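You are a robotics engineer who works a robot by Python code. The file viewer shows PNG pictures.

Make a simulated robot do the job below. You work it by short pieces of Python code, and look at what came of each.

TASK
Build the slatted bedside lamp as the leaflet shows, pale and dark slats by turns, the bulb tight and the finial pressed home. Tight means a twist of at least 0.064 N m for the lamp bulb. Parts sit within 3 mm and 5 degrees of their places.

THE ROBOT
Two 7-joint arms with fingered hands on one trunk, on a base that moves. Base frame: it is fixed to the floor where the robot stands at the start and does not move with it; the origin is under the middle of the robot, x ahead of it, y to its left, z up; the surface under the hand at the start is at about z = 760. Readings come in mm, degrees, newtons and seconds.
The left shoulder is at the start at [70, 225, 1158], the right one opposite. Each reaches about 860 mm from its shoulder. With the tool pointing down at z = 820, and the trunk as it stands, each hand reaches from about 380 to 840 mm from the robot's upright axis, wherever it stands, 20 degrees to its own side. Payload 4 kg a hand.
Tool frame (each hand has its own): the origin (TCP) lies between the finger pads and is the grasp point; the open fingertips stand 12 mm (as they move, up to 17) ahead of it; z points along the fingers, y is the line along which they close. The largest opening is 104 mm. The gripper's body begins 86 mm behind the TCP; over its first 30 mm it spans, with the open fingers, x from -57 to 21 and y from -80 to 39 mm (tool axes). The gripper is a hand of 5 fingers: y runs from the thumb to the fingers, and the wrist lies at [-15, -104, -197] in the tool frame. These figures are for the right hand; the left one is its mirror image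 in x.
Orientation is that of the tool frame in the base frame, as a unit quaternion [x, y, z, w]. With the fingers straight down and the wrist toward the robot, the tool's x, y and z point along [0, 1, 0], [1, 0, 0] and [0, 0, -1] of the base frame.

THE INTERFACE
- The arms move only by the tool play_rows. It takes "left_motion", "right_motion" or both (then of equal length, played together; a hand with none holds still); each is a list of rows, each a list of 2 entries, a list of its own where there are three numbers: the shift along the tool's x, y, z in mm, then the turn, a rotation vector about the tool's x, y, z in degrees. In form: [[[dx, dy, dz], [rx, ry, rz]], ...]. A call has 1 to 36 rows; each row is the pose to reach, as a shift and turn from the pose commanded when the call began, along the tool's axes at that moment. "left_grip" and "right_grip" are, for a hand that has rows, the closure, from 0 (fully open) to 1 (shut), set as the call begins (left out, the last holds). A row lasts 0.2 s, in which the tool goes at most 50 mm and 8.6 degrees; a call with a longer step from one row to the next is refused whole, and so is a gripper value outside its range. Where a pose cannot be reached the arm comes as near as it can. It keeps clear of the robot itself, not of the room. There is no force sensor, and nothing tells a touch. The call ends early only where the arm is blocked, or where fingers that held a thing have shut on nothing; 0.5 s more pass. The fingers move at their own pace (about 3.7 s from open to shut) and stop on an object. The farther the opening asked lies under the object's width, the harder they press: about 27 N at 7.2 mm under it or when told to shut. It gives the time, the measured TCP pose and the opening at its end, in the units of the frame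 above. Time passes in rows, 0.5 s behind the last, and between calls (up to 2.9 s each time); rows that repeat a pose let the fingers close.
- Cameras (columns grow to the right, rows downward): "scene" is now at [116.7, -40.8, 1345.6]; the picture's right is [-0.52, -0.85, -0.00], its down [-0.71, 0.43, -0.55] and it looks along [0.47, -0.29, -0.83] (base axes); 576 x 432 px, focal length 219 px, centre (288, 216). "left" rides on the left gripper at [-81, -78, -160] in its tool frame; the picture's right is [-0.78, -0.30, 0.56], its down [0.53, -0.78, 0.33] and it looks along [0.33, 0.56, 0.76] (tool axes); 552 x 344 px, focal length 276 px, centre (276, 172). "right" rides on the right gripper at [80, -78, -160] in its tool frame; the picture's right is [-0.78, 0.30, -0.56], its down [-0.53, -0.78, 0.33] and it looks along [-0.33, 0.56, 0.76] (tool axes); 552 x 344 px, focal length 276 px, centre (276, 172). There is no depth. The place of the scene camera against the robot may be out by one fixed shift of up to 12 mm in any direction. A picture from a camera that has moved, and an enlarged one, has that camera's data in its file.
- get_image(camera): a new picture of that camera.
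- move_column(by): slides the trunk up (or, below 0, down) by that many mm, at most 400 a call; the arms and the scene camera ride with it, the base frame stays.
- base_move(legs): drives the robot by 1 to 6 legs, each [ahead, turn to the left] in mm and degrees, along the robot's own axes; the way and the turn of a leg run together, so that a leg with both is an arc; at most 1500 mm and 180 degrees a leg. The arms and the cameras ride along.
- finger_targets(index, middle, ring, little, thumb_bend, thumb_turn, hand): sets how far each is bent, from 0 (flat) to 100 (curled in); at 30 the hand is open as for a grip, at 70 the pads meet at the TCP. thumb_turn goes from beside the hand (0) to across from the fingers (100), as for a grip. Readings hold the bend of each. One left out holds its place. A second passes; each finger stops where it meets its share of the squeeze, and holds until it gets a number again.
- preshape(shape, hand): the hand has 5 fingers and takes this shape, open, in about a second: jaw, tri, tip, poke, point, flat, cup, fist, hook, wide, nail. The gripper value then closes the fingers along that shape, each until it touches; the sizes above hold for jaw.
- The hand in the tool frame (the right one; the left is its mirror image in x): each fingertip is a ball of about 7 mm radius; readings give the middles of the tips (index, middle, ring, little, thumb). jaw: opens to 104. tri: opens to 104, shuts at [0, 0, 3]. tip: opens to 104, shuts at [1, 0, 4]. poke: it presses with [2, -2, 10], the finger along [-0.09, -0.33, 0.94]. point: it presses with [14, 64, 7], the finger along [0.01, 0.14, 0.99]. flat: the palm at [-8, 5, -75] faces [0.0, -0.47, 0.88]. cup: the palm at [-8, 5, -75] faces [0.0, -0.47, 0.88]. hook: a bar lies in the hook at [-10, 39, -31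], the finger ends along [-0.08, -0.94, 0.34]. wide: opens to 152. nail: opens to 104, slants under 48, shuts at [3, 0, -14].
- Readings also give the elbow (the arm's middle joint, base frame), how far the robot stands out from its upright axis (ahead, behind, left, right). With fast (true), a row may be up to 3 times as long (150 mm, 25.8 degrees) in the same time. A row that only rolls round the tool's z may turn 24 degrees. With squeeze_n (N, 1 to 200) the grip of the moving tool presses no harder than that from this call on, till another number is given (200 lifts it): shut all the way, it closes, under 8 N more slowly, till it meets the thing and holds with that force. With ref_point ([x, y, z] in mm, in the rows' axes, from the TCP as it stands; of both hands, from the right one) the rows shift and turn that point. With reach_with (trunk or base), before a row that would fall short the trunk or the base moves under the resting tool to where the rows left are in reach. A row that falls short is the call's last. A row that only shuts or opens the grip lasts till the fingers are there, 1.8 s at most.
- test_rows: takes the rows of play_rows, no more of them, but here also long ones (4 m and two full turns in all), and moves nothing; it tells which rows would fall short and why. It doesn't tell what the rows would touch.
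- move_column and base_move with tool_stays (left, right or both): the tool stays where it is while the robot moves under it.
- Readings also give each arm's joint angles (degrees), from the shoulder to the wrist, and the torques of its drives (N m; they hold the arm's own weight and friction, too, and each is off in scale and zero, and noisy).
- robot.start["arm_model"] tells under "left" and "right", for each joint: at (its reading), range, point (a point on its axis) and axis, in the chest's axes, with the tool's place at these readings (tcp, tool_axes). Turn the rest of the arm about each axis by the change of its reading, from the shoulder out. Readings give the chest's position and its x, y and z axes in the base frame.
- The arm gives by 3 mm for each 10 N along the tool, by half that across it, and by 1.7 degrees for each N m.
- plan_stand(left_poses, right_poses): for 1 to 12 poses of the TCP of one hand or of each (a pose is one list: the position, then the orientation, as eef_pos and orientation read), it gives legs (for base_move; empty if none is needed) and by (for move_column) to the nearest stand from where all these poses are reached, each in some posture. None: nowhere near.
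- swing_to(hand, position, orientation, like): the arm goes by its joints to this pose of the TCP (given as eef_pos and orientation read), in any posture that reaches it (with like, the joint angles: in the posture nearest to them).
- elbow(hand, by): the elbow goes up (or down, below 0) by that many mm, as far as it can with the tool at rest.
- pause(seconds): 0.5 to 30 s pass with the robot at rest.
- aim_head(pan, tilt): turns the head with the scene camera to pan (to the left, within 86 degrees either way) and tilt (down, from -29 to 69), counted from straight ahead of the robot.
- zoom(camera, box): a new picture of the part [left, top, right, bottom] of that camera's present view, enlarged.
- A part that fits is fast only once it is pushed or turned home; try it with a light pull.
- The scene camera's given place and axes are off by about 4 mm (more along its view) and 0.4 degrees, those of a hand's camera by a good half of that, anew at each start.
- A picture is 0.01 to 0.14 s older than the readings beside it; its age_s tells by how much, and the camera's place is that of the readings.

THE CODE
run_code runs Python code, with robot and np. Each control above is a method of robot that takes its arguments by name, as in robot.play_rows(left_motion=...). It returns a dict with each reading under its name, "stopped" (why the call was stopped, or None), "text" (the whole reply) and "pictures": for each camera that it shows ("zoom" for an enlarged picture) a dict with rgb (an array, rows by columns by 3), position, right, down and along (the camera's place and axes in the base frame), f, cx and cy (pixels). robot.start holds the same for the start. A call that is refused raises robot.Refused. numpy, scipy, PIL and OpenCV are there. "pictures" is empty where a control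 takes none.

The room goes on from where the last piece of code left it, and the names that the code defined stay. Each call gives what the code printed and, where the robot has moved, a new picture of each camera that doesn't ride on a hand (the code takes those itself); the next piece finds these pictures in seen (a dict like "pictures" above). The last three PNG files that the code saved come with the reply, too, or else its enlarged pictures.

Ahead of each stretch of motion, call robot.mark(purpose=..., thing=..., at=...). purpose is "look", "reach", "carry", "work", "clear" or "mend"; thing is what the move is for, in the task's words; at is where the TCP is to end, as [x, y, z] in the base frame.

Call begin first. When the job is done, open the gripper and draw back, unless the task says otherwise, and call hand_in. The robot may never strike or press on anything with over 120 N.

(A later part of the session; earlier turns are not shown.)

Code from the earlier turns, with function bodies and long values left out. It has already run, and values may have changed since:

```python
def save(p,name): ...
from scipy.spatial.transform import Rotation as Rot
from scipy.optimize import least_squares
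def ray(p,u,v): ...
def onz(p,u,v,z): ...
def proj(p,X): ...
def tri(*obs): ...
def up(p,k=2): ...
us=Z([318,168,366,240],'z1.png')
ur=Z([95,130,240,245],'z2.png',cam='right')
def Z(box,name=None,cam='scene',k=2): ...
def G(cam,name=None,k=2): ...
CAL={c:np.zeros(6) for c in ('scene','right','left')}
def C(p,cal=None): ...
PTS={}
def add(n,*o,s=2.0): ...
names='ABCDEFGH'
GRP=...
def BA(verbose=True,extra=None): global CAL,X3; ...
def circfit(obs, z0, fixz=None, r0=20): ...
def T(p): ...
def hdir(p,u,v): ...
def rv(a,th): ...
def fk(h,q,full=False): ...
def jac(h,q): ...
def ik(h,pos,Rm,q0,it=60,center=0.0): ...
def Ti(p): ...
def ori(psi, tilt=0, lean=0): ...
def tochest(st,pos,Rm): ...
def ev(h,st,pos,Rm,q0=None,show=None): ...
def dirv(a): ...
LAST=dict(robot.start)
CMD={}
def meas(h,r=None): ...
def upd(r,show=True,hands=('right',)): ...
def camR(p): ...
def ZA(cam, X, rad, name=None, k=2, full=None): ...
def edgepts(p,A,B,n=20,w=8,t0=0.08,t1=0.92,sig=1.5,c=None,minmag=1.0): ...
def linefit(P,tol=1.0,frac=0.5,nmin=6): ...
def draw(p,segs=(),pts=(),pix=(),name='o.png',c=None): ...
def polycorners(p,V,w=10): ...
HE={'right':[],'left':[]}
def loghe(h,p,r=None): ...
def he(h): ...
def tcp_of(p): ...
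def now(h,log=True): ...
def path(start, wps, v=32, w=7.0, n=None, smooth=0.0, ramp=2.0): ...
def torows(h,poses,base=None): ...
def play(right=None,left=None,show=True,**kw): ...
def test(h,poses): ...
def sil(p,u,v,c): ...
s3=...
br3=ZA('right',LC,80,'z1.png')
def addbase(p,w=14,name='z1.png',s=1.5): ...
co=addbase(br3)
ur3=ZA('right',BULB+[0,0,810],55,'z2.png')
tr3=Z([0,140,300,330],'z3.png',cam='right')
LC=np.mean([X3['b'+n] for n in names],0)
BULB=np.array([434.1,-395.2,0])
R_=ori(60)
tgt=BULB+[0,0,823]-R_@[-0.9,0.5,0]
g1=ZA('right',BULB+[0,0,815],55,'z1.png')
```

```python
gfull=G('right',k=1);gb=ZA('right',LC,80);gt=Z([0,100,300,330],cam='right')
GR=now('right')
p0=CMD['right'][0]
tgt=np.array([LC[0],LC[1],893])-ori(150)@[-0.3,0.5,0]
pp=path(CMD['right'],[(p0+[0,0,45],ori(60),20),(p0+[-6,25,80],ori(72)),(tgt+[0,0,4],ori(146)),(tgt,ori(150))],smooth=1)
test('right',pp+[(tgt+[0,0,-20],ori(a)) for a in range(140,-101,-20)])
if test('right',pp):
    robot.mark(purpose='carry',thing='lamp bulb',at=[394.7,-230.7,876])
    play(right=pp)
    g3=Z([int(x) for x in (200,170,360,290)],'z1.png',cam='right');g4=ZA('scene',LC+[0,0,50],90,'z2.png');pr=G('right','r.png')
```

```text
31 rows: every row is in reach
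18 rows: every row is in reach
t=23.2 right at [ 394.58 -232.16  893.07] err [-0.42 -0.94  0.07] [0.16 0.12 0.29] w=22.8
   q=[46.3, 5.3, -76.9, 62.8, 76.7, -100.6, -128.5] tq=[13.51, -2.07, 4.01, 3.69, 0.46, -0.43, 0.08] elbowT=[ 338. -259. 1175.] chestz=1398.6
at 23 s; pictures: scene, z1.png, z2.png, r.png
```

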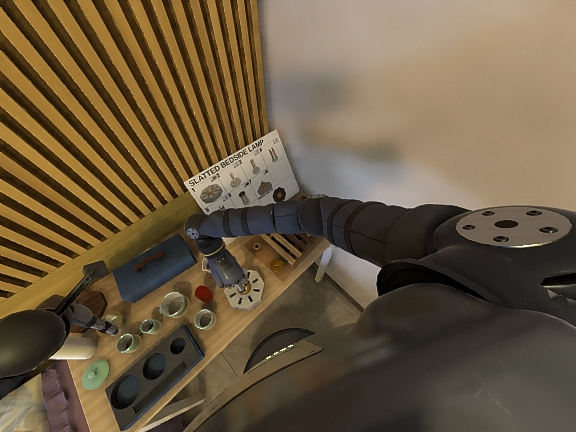

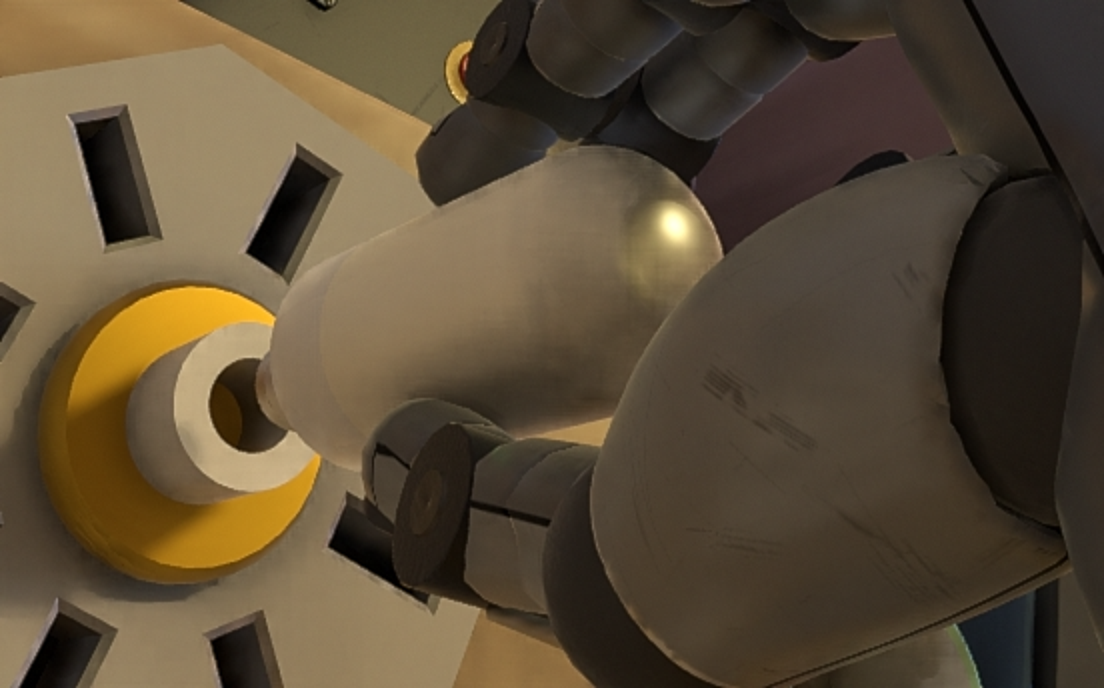

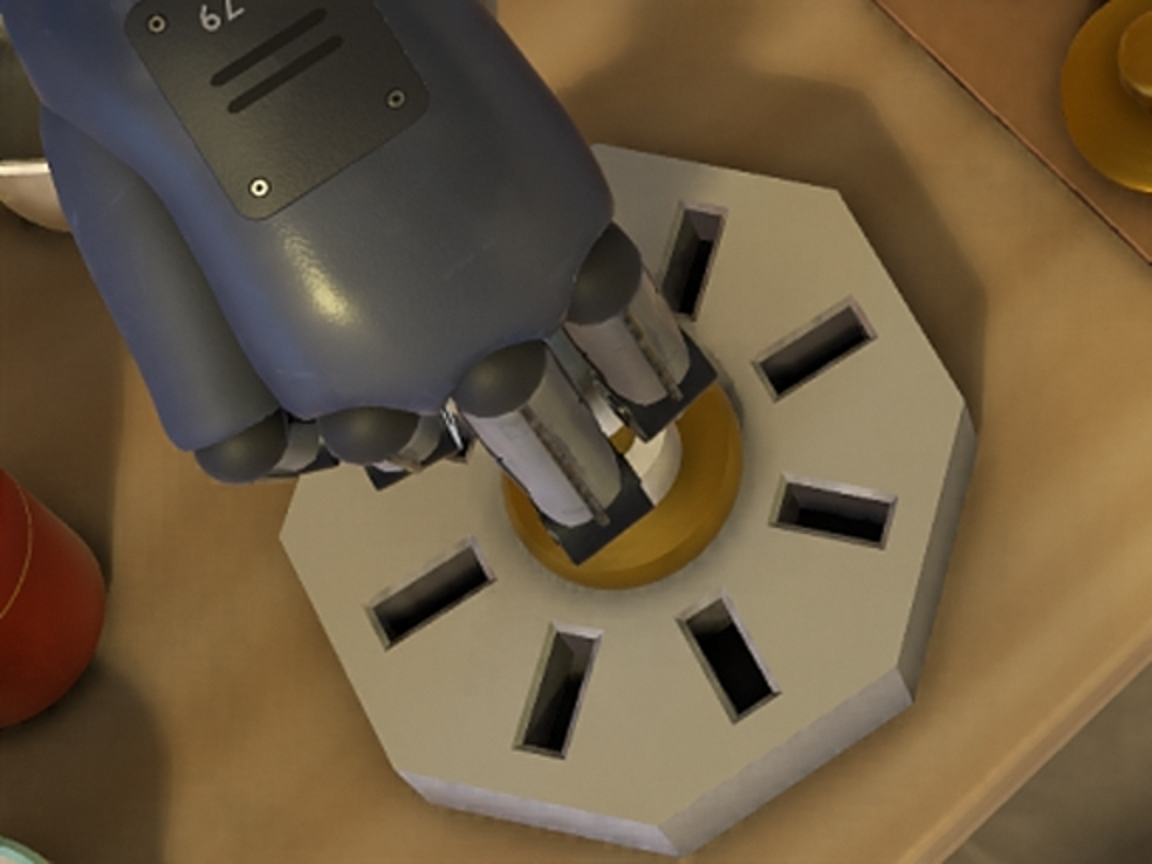

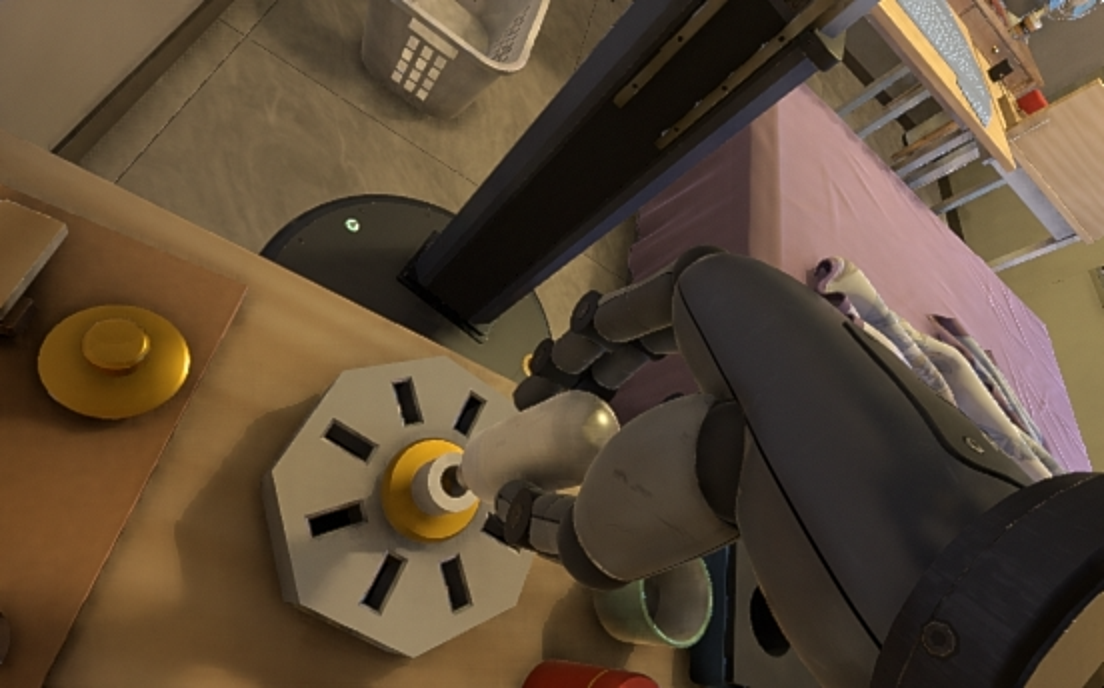

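```python
br4=ZA('right',LC,85)
co4=addbase(br4,name='z1.png');co5=addbase(gb,name='z2.png')
tr4=Z([0,80,140,220],'z3.png',cam='right')
```

```text
[[-1.9, 6.1], [-1.9, 5.7], [-1.9, 4.9], [-1.0, 4.3], [-1.5, 4.0], None, None, [0.7, 4.6]]
[[5.9, 0.7], [6.1, 0.6], [6.5, 0.3], [7.1, -0.4], None, None, None, [6.7, -0.5]]
at 23 s; pictures: z1.png, z2.png, z3.png
```

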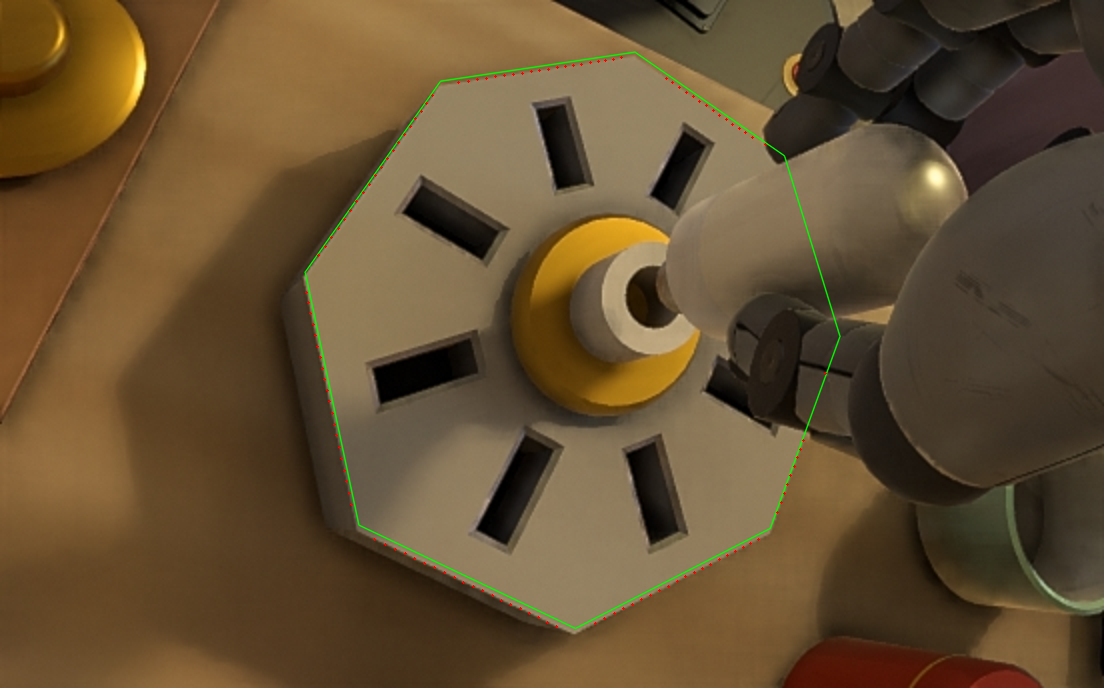

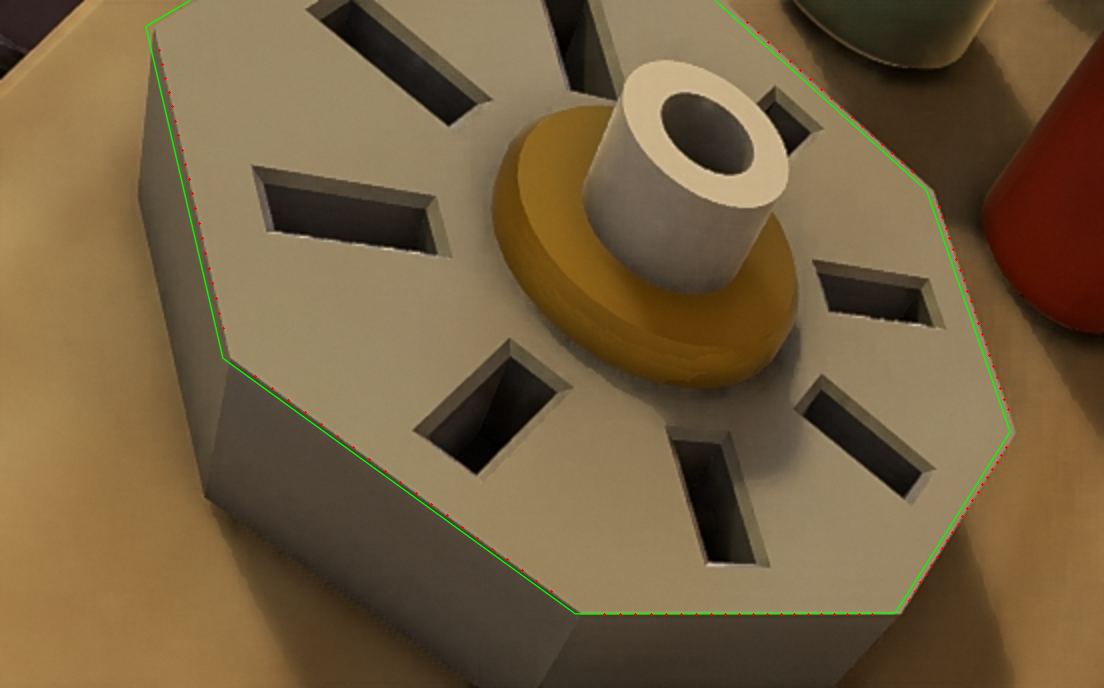

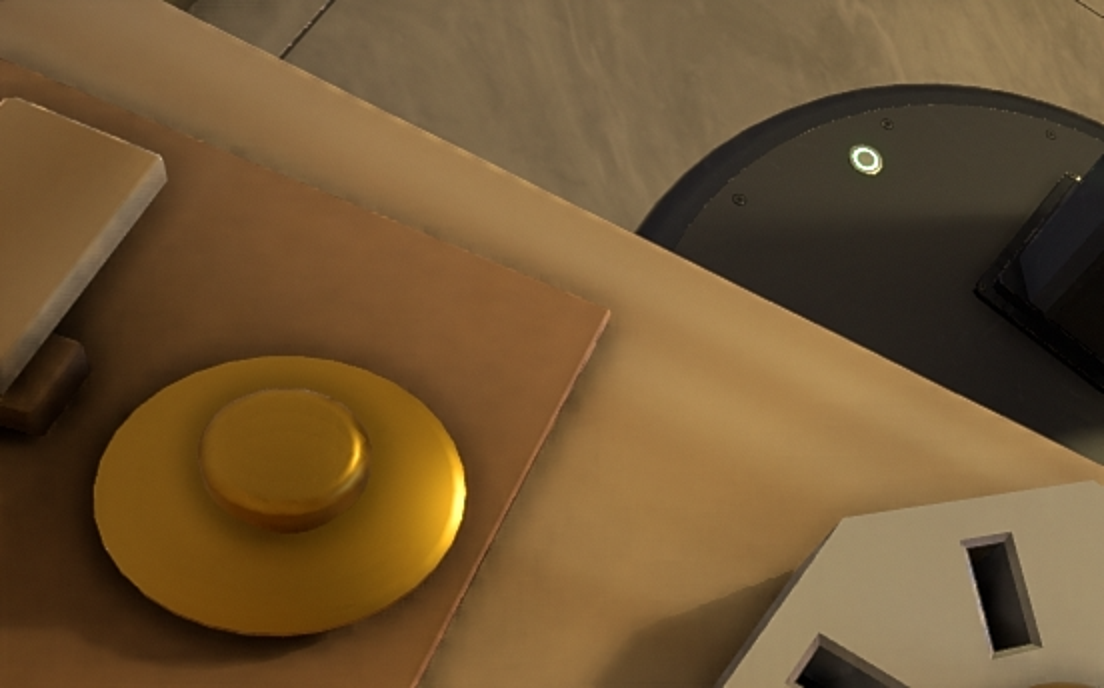

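```python
for n,c in zip(names,co4):
    if c is not None: add('b'+n,(br4,*c),s=1.0)
for n,c in zip(names,co5):
    if c is not None: add('b'+n,(gb,*c),s=1.5)
add('sock',(gb,708,133));add('bDlow',(gb,205,496),s=3);add('trayNL',(tr4,608,310),s=3);add('s1nl',(tr4,161,155),s=3);add('s1nr',(tr4,9,96),s=3)
add('fin',(tr4,281,447),s=4)
d=BA()
LC=np.mean([X3['b'+n] for n in names],0);print(LC)
```

```text
cost 44.538698523390174
scene [-1.85 -0.28  5.94 -0.52 -0.27  0.02] [1.43 1.65 1.48 0.09 0.12 0.08]
right [-0.47 -0.12 -0.58  0.2   0.01 -0.16] [0.95 0.7  1.26 0.09 0.06 0.11]
left [-0.92  1.71 -0.55 -0.47 -0.07 -0.2 ] [1.59 2.03 1.5  0.21 0.16 0.19]
bA [ 465.66 -243.02  791.55] [0.34 0.36 1.68] [[0.9, 0.4], [1.1, 0.7], [-0.1, -0.1], [2.4, 0.6], [0.8, 0.1], [-2.7, -0.1]]
bB [ 436.35 -289.34  791.62] [0.26 0.29 1.68] [[0.2, 0.9], [0.7, -0.0], [-0.5, -0.0], [2.1, 0.6], [0.0, 0.1], [-2.8, -0.4]]
bC [ 382.84 -301.4   791.57] [0.21 0.2  1.68] [[0.0, 0.4], [0.2, -1.7], [-0.9, -0.0], [2.2, 0.9], [-0.1, -0.3], [-2.9, -0.2]]
bD [ 336.6  -272.12  791.58] [0.22 0.19 1.67] [[-1.3, 0.5], [-1.0, -0.6], [-1.6, -0.7], [2.5, 1.0], [-0.2, -0.6], [-3.5, 0.1]]
bE [ 324.37 -218.68  791.42] [0.3  0.24 1.67] [[0.9, 0.9], [0.1, -1.0], [-0.3, -0.3], [0.9, 0.7], [0.6, -1.4]]
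bF [ 353.54 -172.27  791.5 ] [0.42 0.3  1.67] [[-0.1, 0.7], [0.2, -0.3], [0.4, -0.2]]
bG [ 407.06 -160.15  791.36] [0.48 0.33 1.68] [[0.6, -3.1], [-1.0, -1.2], [1.4, 0.8], [0.8, 0.1]]
bH [ 453.55 -189.45  791.54] [0.41 0.36 1.67] [[-0.1, -0.6], [-0.9, -1.9], [0.3, -0.1], [1.8, 0.1], [-0.3, 0.2], [-3.7, 0.1]]
bDlow [ 336.57 -272.31  758.43] [0.38 0.52 1.82] [[3.7, -0.3], [-4.5, 0.5], [1.8, 0.6], [-3.9, -0.2]]
bElow [ 324.34 -218.86  757.79] [0.52 0.44 1.9 ] [[-0.6, 0.3], [0.0, -0.8]]
sock [ 394.99 -230.82  819.81] [0.37 0.31 1.68] [[0.8, -0.1], [0.8, -0.7], [-0.4, 0.9], [3.0, 0.8], [-3.2, -0.7]]
lfTR [ 531.04 -802.47 1023.32] [4.73 8.39 3.52] [[0.7, -0.3], [-0.9, -0.4]]
lfBL [ 553.29 -355.52  763.09] [0.83 0.6  1.97] [[0.2, -1.0], [-1.1, -0.8], [-1.9, 0.1], [1.3, 1.0], [2.9, 1.7], [-0.6, 0.2]]
lfBLi [ 552.45 -365.32  770.01] [0.74 0.58 1.9 ] [[0.6, 0.6], [0.3, 0.3], [-1.4, -0.3], [-0.1, -0.4], [2.9, 1.2], [0.8, 1.5]]
lf12 [ 599.26 -495.19  919.01] [2.35 1.82 2.46] [[0.0, 0.2], [0.2, -0.1]]
lf5b [ 555.03 -474.44  846.07] [2.2  1.73 2.84] [[-0.1, -0.7], [-0.6, 0.6]]
lfmid [ 476.46 -552.49  769.64] [1.93 1.88 3.31] [[-0.3, -0.5], [0.7, -0.0], [-0.8, 0.5]]
lf1t [ 639.44 -511.45  994.96] [2.42 1.88 2.12] [[0.1, -0.2], [-0.3, 0.1]]
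trayNL [ 283.92 -310.94  761.15] [0.27 0.33 1.84] [[-0.2, -1.0], [-1.0, 0.0], [0.1, 1.5], [1.5, -0.8]]
trayFL [ 490.72 -382.89  761.15] [0.7  0.61 1.87] [[-0.1, 0.0], [-0.2, -0.0], [0.0, -0.1]]
s1fl [ 453.95 -443.02  780.89] [0.63 0.55 1.8 ] [[-1.3, 1.1], [-1.4, -0.3], [1.1, 3.5], [-0.2, 2.3]]
s1fr [ 446.99 -463.78  780.83] [0.74 0.65 1.8 ] [[0.3, 0.1], [0.7, 0.1], [-0.3, 0.6]]
s2fl [ 441.74 -479.47  780.83] [0.76 0.66 1.8 ] [[-1.4, 0.2], [0.4, 0.2], [0.8, -0.3]]
s2fr [ 434.71 -499.58  780.83] [0.91 0.83 1.81] [[-0.3, 0.2], [0.3, 0.2]]
s1nl [ 275.14 -381.3   780.81] [0.44 0.37 1.79] [[-0.9, -0.3], [-0.0, 0.2], [-0.2, -0.6]]
s1nr [ 268.39 -401.01  780.74] [0.5  0.39 1.79] [[-1.6, -1.4], [-1.2, -1.5], [-0.5, -2.4]]
s2nl [ 262.74 -416.53  780.84] [0.66 0.73 1.8 ] [[-1.7, -0.2], [0.6, 2.2]]
s2nr [ 255.73 -436.68  780.83] [0.64 0.73 1.8 ] [[-0.3, -0.2], [-0.1, 0.4]]
tabFL [979.93 111.3  757.94] [2.38 1.66 2.11] [[-0.4, -0.3], [1.2, 0.5]]
c1 [921.42 112.67 774.66] [3.45 1.61 2.82] [[0.5, 0.5], [-1.8, -0.8]]
c2 [920.8   11.01 774.66] [3.52 1.48 2.83] [[1.7, 0.7], [-5.9, -0.5]]
c3 [870.75  -9.64 774.63] [3.19 1.25 2.82] [[0.4, -0.7], [-0.6, 1.5]]
c4 [819.97  11.1  774.64] [2.92 1.17 2.82] [[0.0, -0.3], [0.0, 0.5]]
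c5 [819.99 112.05 774.65] [3.17 1.58 2.83] [[0.3, 0.6], [-1.0, -0.9]]
c5low [820.89 112.75 757.83] [1.86 1.3  2.09] [[-0.3, -0.7], [1.0, 1.1]]
c4low [820.34  11.33 757.79] [1.85 1.17 2.09] [[-0.7, -0.8], [1.8, 1.1]]
boxFR [ 727.6  -301.87  825.19] [2.   1.21 2.16] [[-1.4, 0.4], [0.2, -1.9], [-1.8, 1.4]]
boxFL [844.4  -85.86 825.03] [2.85 1.41 2.48] [[-0.3, -0.7], [0.4, 0.5]]
boxNL [739.33 -28.71 825.01] [2.3  1.28 2.46] [[-0.8, -0.7], [0.9, 0.4]]
boxNLlow [738.03 -28.76 758.07] [1.9  1.34 2.11] [[1.0, 0.9], [-1.2, -0.6]]
boxNRlow [ 621.99 -244.74  758.09] [1.58 1.23 2.07] [[-0.4, 1.7], [0.1, -1.1]]
hL [ 763.43 -125.64  854.62] [3.52 1.16 3.73] [[0.2, -0.1], [-0.2, 0.1]]
hR [ 716.96 -212.71  854.1 ] [2.89 1.43 3.36] [[-0.0, 0.0], [0.0, -0.0]]
bulb [ 434.01 -394.4   853.65] [0.7  0.47 2.02] [[0.2, -4.4], [-1.5, -2.0], [0.2, 2.1], [1.5, 4.3]]
fin [ 330.51 -358.78  793.14] [0.34 0.32 1.89] [[2.3, 0.6], [-0.4, -0.6], [3.3, 1.5], [1.6, -0.1], [2.8, -0.8]]
[ 395.   -230.8   791.52]
at 23 s; pictures: none, as the robot has not moved
```

```python
def stopkey(p): return (p['cam'],)+tuple(np.round(p['position'],1))
DEV={}
def C(p,cal=None,dev=None):
    c=(cal or CAL)[p['cam']]+(DEV if dev is None else dev).get(stopkey(p),0)
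    if '_A' not in p: p['_A']=camR(p)
    A=p['_A'];q=dict(p);q['position']=p['position']+A@c[:3]
    B=A@Rot.from_rotvec(np.radians(c[3:6])).as_matrix()
    q['right'],q['down'],q['along']=B.T
    return q
def BA(verbose=True,show=None):
    global CAL,X3,DEV
    ns=list(PTS);X0=[]
    for n in ns:
        o=PTS[n]
        X0.append(X3[n] if n in X3 else tri(*[(C(p),u,v) for p,u,v,s in o])[0])
    cams=['scene','right','left'];ks=sorted({stopkey(o[0]) for n in ns for o in PTS[n]});K=18+6*len(ks)
    x0=np.concatenate([CAL[c] for c in cams]+[DEV.get(k,np.zeros(6)) for k in ks]+X0)
    pics={}
    for i,n in enumerate(ns):
        for p,u,v,s in PTS[n]: pics.setdefault(id(p),[p,[]])[1].append((i,u,v,s))
    pics=[(p,np.array(l)) for p,l in pics.values()]
    def res(x):
        cal={c:x[6*i:6*i+6] for i,c in enumerate(cams)};D=x[18:K].reshape(-1,6);dev=dict(zip(ks,D));XX=x[K:].reshape(-1,3);X=dict(zip(ns,XX))
        r=[((proj(C(p,cal,dev),XX[l[:,0].astype(int)])-l[:,1:3])/l[:,3:4]).ravel() for p,l in pics]
        for g,l in GRP.items():
            z=np.array([X[n][2] for n in l if n in X]);r.append((z-z.mean())/{'table':1,'box':1,'base':0.05}.get(g,0.3))
        r+=[cal['scene'][:3]/7,cal['scene'][3:]/0.35,(D[:,:3]/0.6).ravel(),(D[:,3:]/0.07).ravel()]
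        for c in ('right','left'): r+=[cal[c][:3]/1.6,cal[c][3:]/0.2]
        return np.concatenate(r)
    sol=least_squares(res,x0,loss='soft_l1',f_scale=2)
    x=sol.x;CAL={c:x[6*i:6*i+6] for i,c in enumerate(cams)};X3=dict(zip(ns,x[K:].reshape(-1,3)));DEV.update(dict(zip(ks,x[18:K].reshape(-1,6))))
    sd=np.sqrt(np.diag(np.linalg.pinv(sol.jac.T@sol.jac)));print('cost',sol.cost)
    for i,c in enumerate(cams): print(c,CAL[c],sd[6*i:6*i+6])
    if verbose:
        for k in ks: print(k[0],np.array(k[1:]),DEV[k])
    for n in show or []: print(n,X3[n],sd[K+3*ns.index(n):][:3])
BA(show=['sock','bulb','fin','s1nl','s1fl','trayNL','bDlow','c1'])
LC=np.mean([X3['b'+n] for n in names],0);print(LC)
def circ(c,r,R_=np.eye(3),n=36):
    P=[np.asarray(c)+R_@[r*np.cos(a),r*np.sin(a),0] for a in np.linspace(0,2*np.pi,n+1)];return list(zip(P[:-1],P[1:]))
def Rc(c): return np.stack([c['right'],c['down'],c['along']],1)
def cylres(c,pix,P0,ax,r):
    out=[]
    for u,v in pix:
        o,d=ray(c,u,v);n=np.cross(d,ax);n/=np.linalg.norm(n);out.append(abs((o-P0)@n)-r)
    return out
obs=[(us,[(413,215),(529,240)]),(ur3,[(560,218),(620,399)]),(s3,[(522,460),(662,420)])]
s=least_squares(lambda x:np.concatenate([cylres(C(p),l,np.array([x[0],x[1],0]),np.array([0,0,1.]),x[2]) for p,l in obs]),[434,-395,15]);print(s.x,s.fun)
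B0=s.x
c1,c3=C(g1),C(g3)
def carry(X): return Rc(c3)@Rc(c1).T@(np.asarray(X)-c1['position'])+c3['position']
print('bulb bottom/top now',carry([B0[0],B0[1],762]),carry([B0[0],B0[1],853]))
draw(g1,sum([circ([B0[0],B0[1],z],B0[2]) for z in (795,815,838)],[]),name='z1.png')
_=draw(g3,sum([circ(carry([B0[0],B0[1],z]),r) for z,r in ((762,6.8),(795,B0[2]),(815,B0[2]),(838,B0[2]))],[])+circ(X3['sock'],7.3),name='z2.png')
```

```text
cost 20.071837522787945
scene [-2.92  0.87  6.25 -0.45 -0.16  0.25] [1.66 1.83 1.87 0.12 0.13 0.13]
right [-0.56 -0.02 -0.74  0.03  0.03  0.05] [0.94 0.81 1.11 0.11 0.1  0.12]
left [-0.41  0.95 -0.14 -0.19 -0.05 -0.07] [1.39 1.44 1.29 0.18 0.15 0.16]
left [ 502.2  -82.1 1229.9] [-0.06  0.13 -0.02 -0.02 -0.01 -0.01]
right [ 229.7 -359.3 1171.8] [ 0.03 -0.23  0.16  0.   -0.01  0.02]
right [ 325.2 -423.6  982.7] [-0.5   0.06  0.05 -0.   -0.03 -0.03]
right [ 328.2 -424.6 1038.4] [ 0.28  0.27 -0.25  0.    0.03 -0.01]
right [ 423.1 -340.7 1052.3] [ 0.07 -0.1  -0.07  0.    0.01  0.02]
scene [ 116.7  -40.8 1345.6] [-0.13 -0.29  0.14  0.03 -0.01  0.03]
scene [ 161.5 -100.  1585.6] [ 0.02  0.15 -0.04 -0.02 -0.   -0.02]
scene [ 162.2  -99.8 1585.6] [ 0.1   0.14 -0.06 -0.02  0.01 -0.01]
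sock [ 395.58 -230.89  819.05] [0.59 0.57 1.71]
bulb [ 434.34 -395.18  852.61] [0.86 0.66 1.95]
fin [ 330.43 -358.79  792.22] [0.55 0.55 1.95]
s1nl [ 274.71 -381.08  780.06] [0.65 0.62 1.91]
s1fl [ 453.84 -443.89  780.08] [0.86 0.79 1.92]
trayNL [ 283.99 -310.63  760.27] [0.53 0.55 1.96]
bDlow [ 336.73 -272.26  757.67] [0.54 0.66 1.95]
c1 [924.94 110.4  774.46] [4.18 2.28 2.86]
[ 395.65 -230.88  790.72]
[ 434.22 -395.45   15.38] [-0.11 -0.01 -0.    0.    0.11  0.01]
bulb bottom/top now [ 394.37 -230.58  832.49] [ 394.34 -230.94  923.49]
at 23 s; pictures: z1.png, z2.png
```

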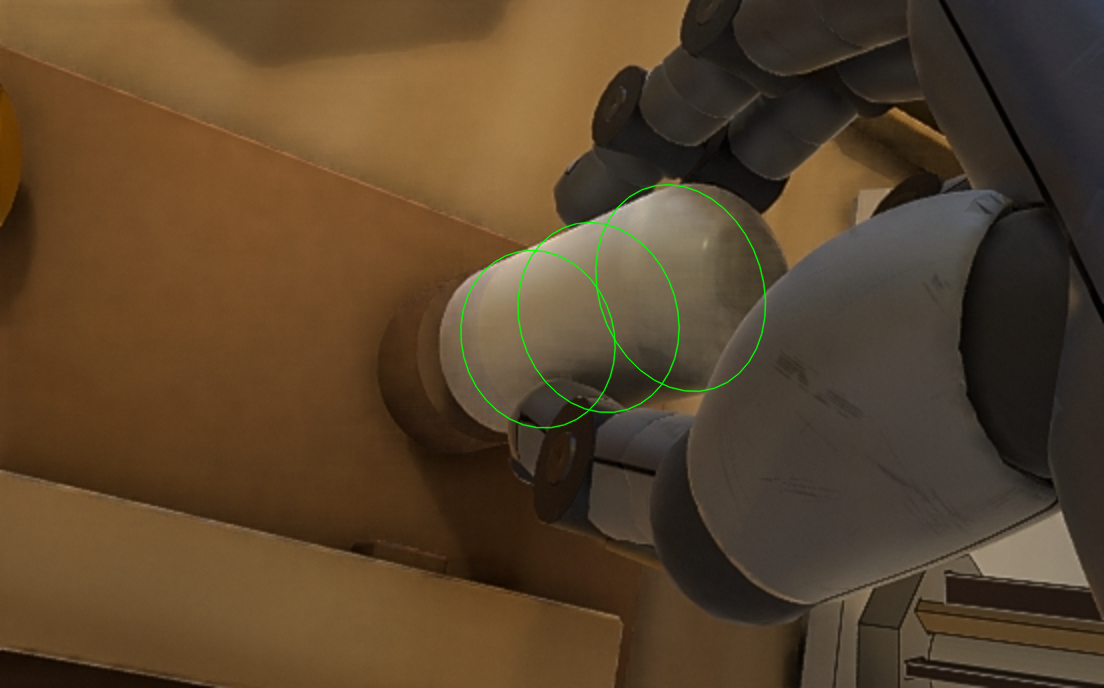

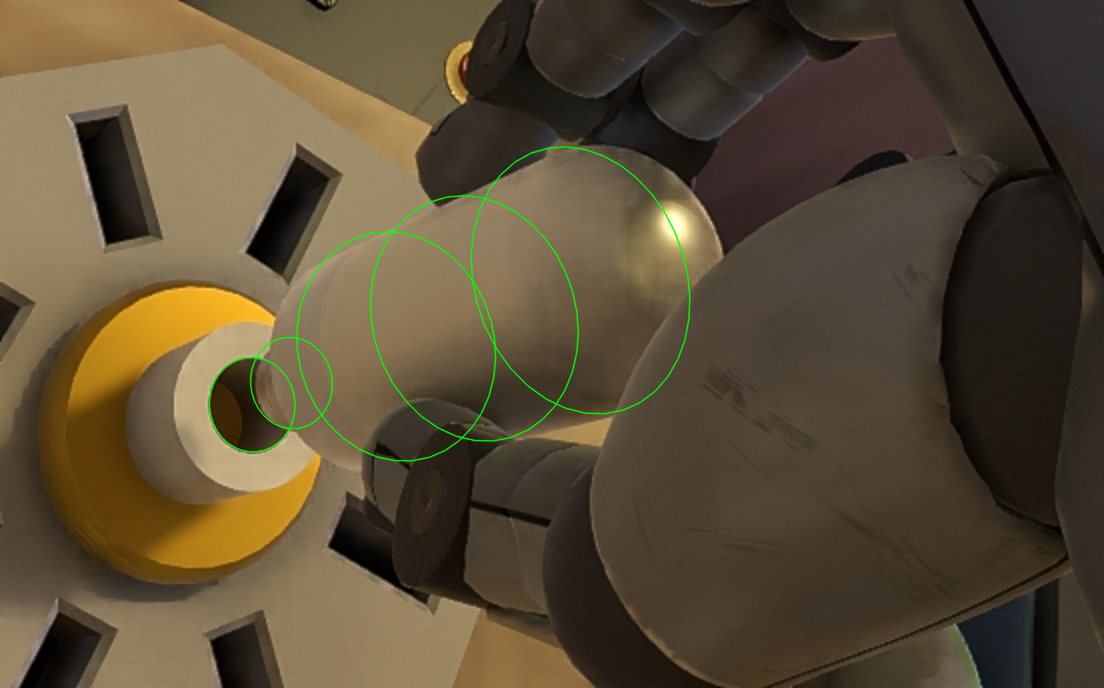

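```python
pn,Rn=now('right')
OFF=Rn.T@(np.array([394.8,-230.6,pn[2]])-pn);print('bulb axis in tool',OFF)
robot.mark(purpose='carry',thing='lamp bulb',at=[395.6,-230.9,870])
tgt=CMD['right'][0]+[0.8,-0.3,-22]
play(right=path(CMD['right'],[(tgt,CMD['right'][1])],n=6))
BOX=(200,170,360,290)
g5=Z(BOX,'z1.png',cam='right');print(LAST['right_fingertips'])
```

```text
bulb axis in tool [-1.46  0.58  0.  ]
t=24.6 right at [ 395.04 -232.96  872.45] err [-0.76 -1.44  1.45] [0.1  0.2  0.23] w=21.9
   q=[45.5, 3.4, -77.6, 57.5, 75.4, -98.4, -131.6] tq=[14.27, -3.09, 3.82, 3.32, 0.24, -0.13, -0.07] elbowT=[ 335. -250. 1171.] chestz=1396.6
[[8.5, 17.7, 3.9], [-8.8, 18.0, 3.4], [-25.1, -4.8, -64.4], [-37.0, -4.6, -69.9], [1.2, -19.6, 2.4]]
at 25 s; pictures: scene, z1.png
```

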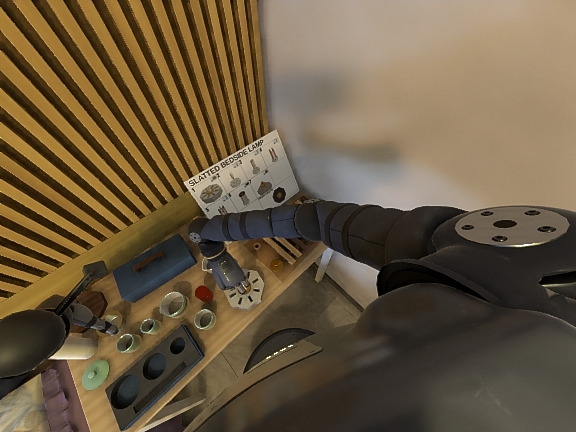

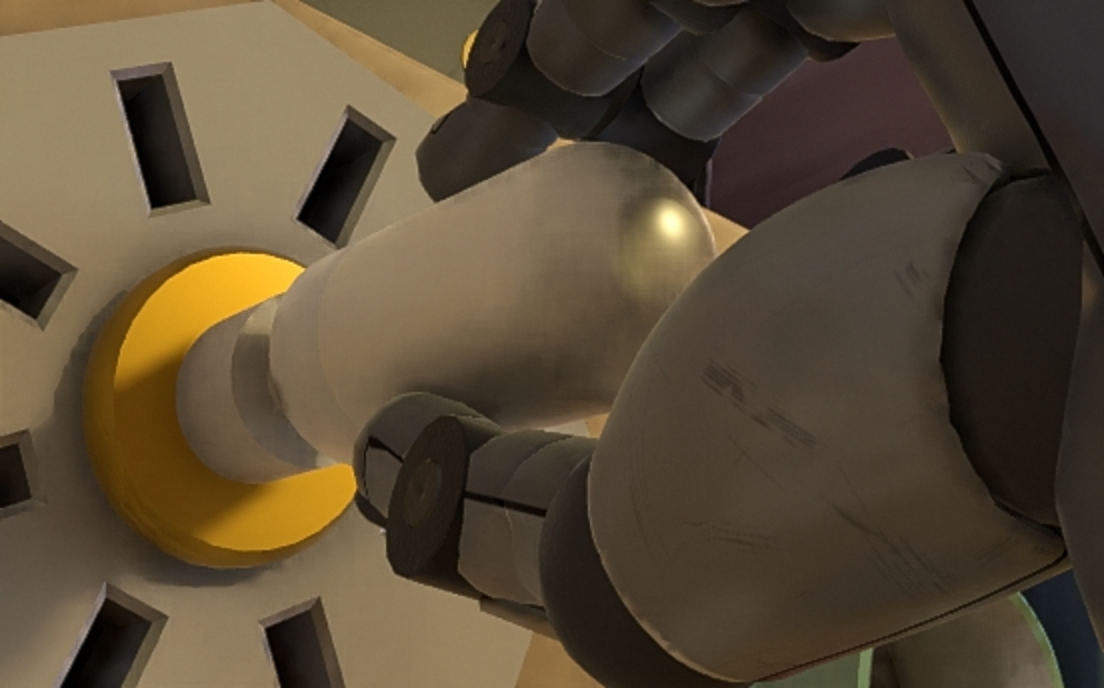

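```python
print(np.array([e[0] for e in HE['right']]),he('right')[0])
AX=np.array([-0.6,0.8,0])
def screw(deg,dz,w=14):
    p0,R0=CMD['right'];c=p0+R0@AX
    ps=path((np.zeros(3),np.eye(3)),[([abs(deg),0,0],np.eye(3),w)])
    out=[]
    for q,_ in ps:
        f=q[0]/abs(deg);R_=R0@rv([0,0,1],np.radians(deg*f));out.append((c+[0,0,dz*f]-R_@AX,R_))
    return out
robot.mark(purpose='work',thing='lamp bulb',at=[395.6,-230.9,868])
play(right=screw(120,-0.8),squeeze_n=5)
print(LAST['right_fingertips'])
g6=Z(BOX,'z1.png',cam='right');g7=ZA('scene',LC+[0,0,30],90);_=addbase(g7,name='z2.png')
```

```text
[[  80.56  -77.49 -159.72]
 [  78.41  -77.34 -160.08]
 [  79.28  -77.22 -159.02]
 [  80.15  -78.78 -158.3 ]
 [  80.15  -78.78 -158.4 ]
 [  80.72  -79.07 -159.48]
 [  80.83  -79.49 -159.02]] [  80.01  -78.17 -159.54]
t=27.1 right at [ 394.61 -231.09  870.67] err [ 0.2  -0.61  0.47] [ 0.12 -0.24 -0.04] w=24.1
   q=[10.8, 23.7, -49.3, 99.0, 36.0, -52.5, -20.6] tq=[8.27, 0.5, 3.85, 6.33, -0.07, 0.9, 0.01] elbowT=[ 150. -330. 1094.] chestz=1396.9
[[8.5, 17.7, 3.9], [-8.8, 18.0, 3.4], [-24.8, -4.7, -64.0], [-36.8, -5.0, -68.7], [0.3, -20.3, 3.1]]
[None, None, None, None, None, [0.1, -2.8], [-0.4, -3.6], [0.0, -3.3]]
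at 27 s; pictures: scene, z1.png, z2.png
```

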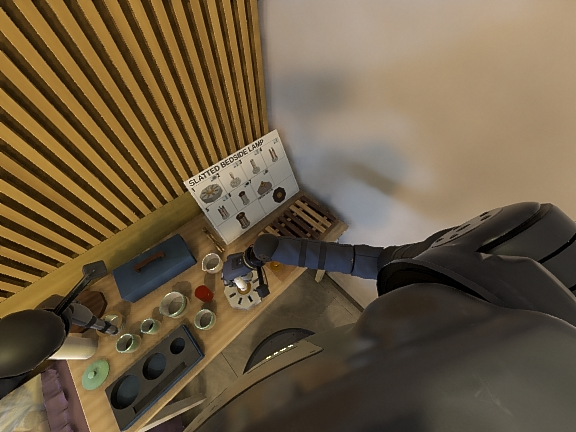

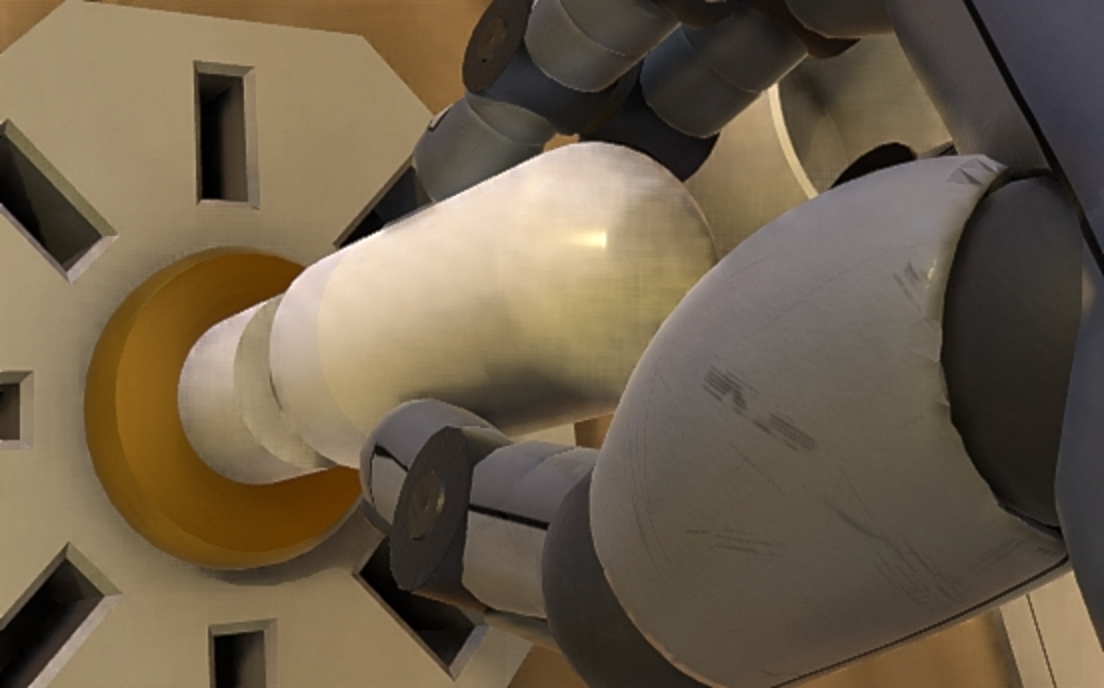

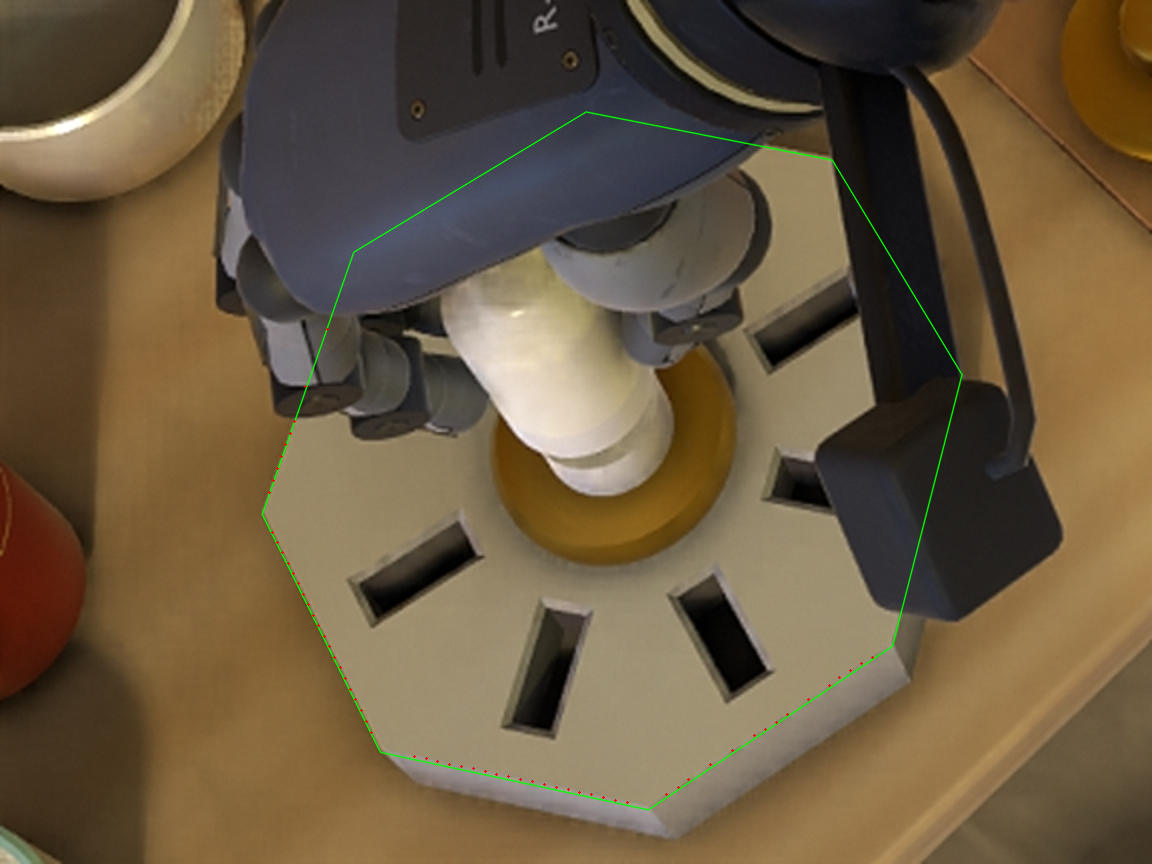

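```python
def pnp(p,obs,s=1.0,ps=0.6,pr_=0.07):
    k=stopkey(p);X=np.array([o[0] for o in obs]);U=np.array([o[1] for o in obs])
    def res(x): return np.concatenate([((proj(C(p,dev={k:x}),X)-U)/s).ravel(),x[:3]/ps,x[3:]/pr_])
    so=least_squares(res,np.zeros(6),loss='soft_l1');DEV[k]=so.x;return so.x,np.abs(so.fun[:-6]).max()
def onbase(cam,name=None,w=12):
    p=ZA(cam,LC,85);V=[X3['b'+n] for n in names];DEV.pop(stopkey(p),None)
    co,Ls=polycorners(p,V,w=w);k=stopkey(p)
    def res(x):
        c=C(p,dev={k:x});r=[]
        for i,L in enumerate(Ls):
            if L is None: continue
            a,b=proj(c,V[i]),proj(c,V[(i+1)%8]);d=(b-a)/np.linalg.norm(b-a);r+=list((L[2]-a)@[-d[1],d[0]]/1.5)
        return np.concatenate([r,x[:3]/0.7,x[3:]/0.07])
    so=least_squares(res,np.zeros(6),loss='soft_l1');DEV[k]=so.x
    print(cam,'edges',sum(L is not None for L in Ls),'dev',so.x,'rms px',round(1.5*float(np.sqrt(np.mean(so.fun[:-6]**2))),2),'cam',C(p)['position'])
    if name: draw(p,[(V[i],V[(i+1)%8]) for i in range(8)],pix=[q for L in Ls if L for q in L[2]],name=name)
    p['co']=co
    return p
VIEWS=[onbase('right')]
pp=screw(120,-2.8)
if test('right',pp):
    play(right=pp)
    print(LAST['right_fingertips'])
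    g8=Z(BOX,'z1.png',cam='right');VIEWS.append(onbase('right','z2.png'))
```

```text
right edges 6 dev [-0.13 -0.92 -0.1   0.05 -0.01 -0.01] rms px 0.2 cam [ 285.69 -199.93 1030.27]
11 rows: every row is in reach
t=29.7 right at [ 394.09 -229.44  869.54] err [-1.91  0.36  2.14] [-0.4  -0.17 -0.11] w=23.5
   q=[5.5, -5.5, -50.9, 84.6, -35.9, -101.6, 101.8] tq=[4.97, -6.38, -0.38, 4.99, -0.31, -0.2, 0.03] elbowT=[ 156. -164. 1074.] chestz=1397.3
[[8.5, 17.7, 3.9], [-8.9, 19.5, 4.0], [-24.8, -4.7, -64.0], [-37.3, -6.1, -68.7], [1.6, -19.6, 3.0]]
right edges 6 dev [-1.56 -1.69 -0.47  0.08 -0.03  0.01] rms px 0.22 cam [ 476.76 -150.32 1028.91]
at 30 s; pictures: scene, z1.png, z2.png
```

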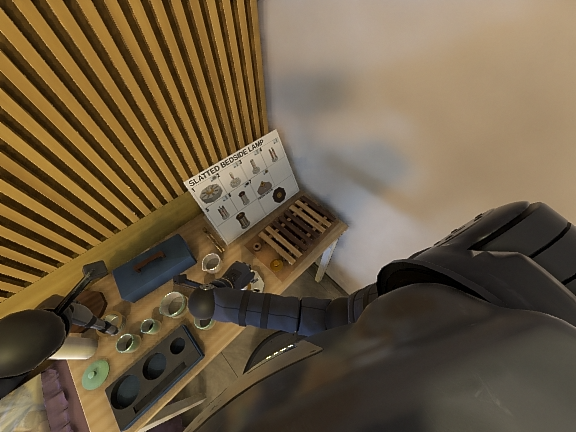

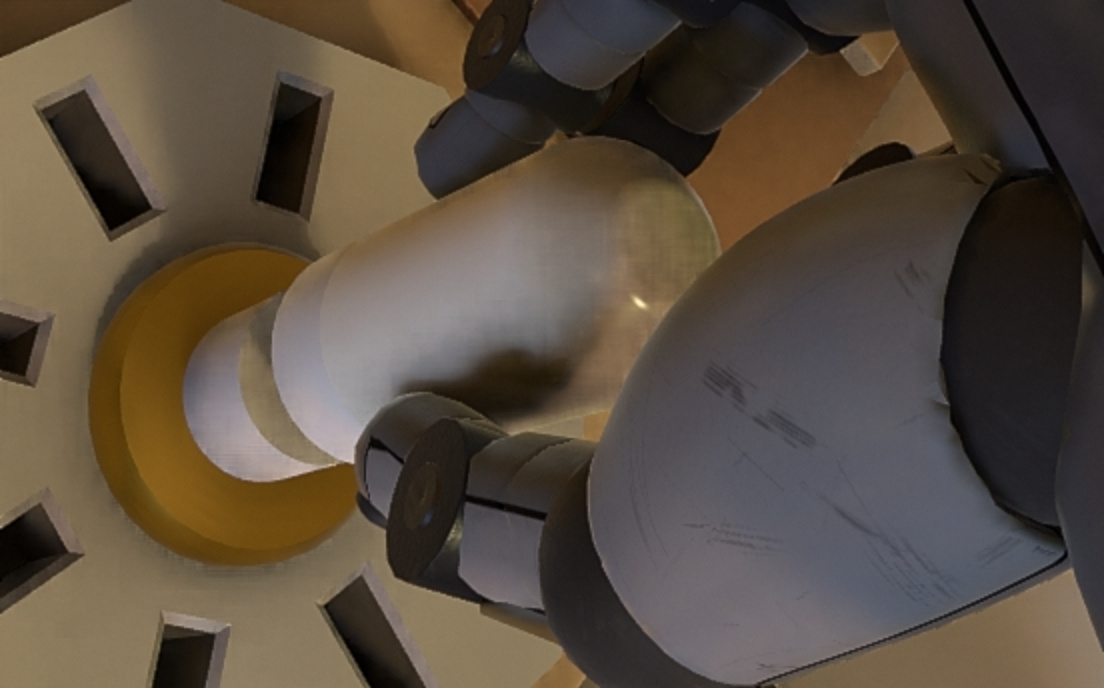

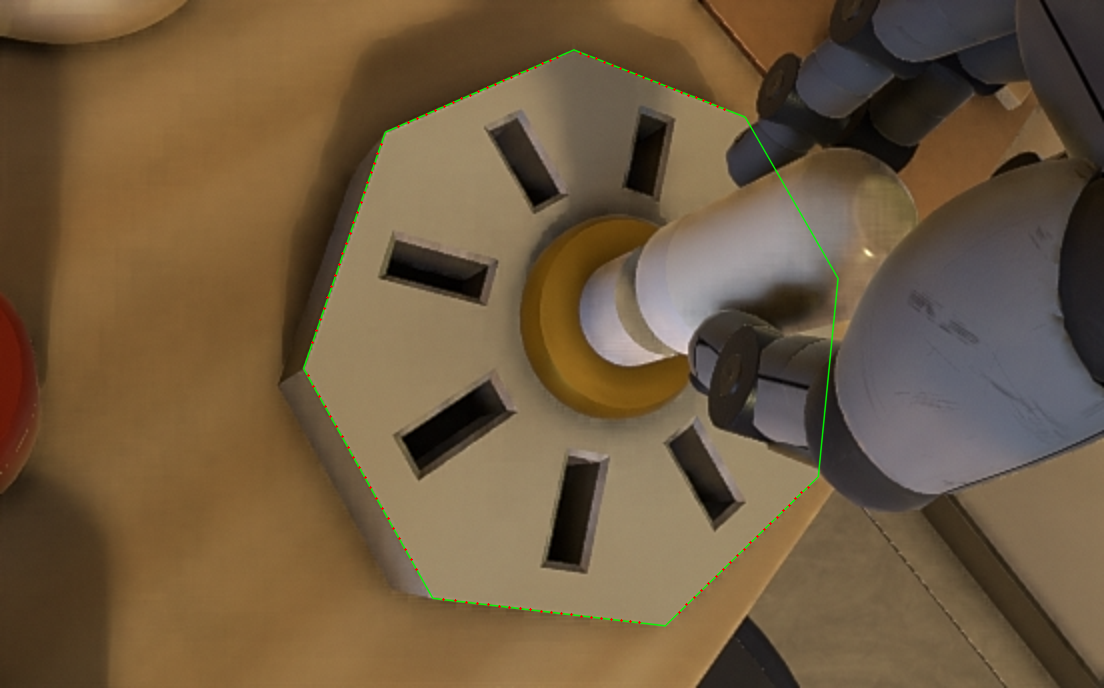

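```python
robot.mark(purpose='work',thing='lamp bulb',at=[395.6,-230.9,869])
pp=[CMD['right']]+screw(-240,1.8,w=20)
play(right=pp,right_grip=0.62)
VIEWS.append(onbase('right'));sv=onbase('scene','z2.png')
g9=Z(BOX,'z1.png',cam='right')
```

```text
t=34.1 right at [ 395.55 -232.43  870.12] err [-0.25 -0.91  0.92] [ 0.03 -0.12  0.21] w=38.4
   q=[61.0, 2.7, -108.5, 57.6, 104.8, -81.5, -131.8] tq=[15.28, -2.45, 4.15, 1.46, 0.45, -0.57, 0.08] elbowT=[ 385. -252. 1234.] chestz=1397.0
right edges 6 dev [ 0.16  0.46  0.16 -0.01  0.01 -0.01] rms px 0.14 cam [ 423.96 -341.52 1029.57]
scene edges 6 dev [-0.08  0.22 -0.1  -0.02 -0.01 -0.02] rms px 0.31 cam [ 165.95 -100.58 1579.67]
at 34 s; pictures: scene, z2.png, z1.png
```

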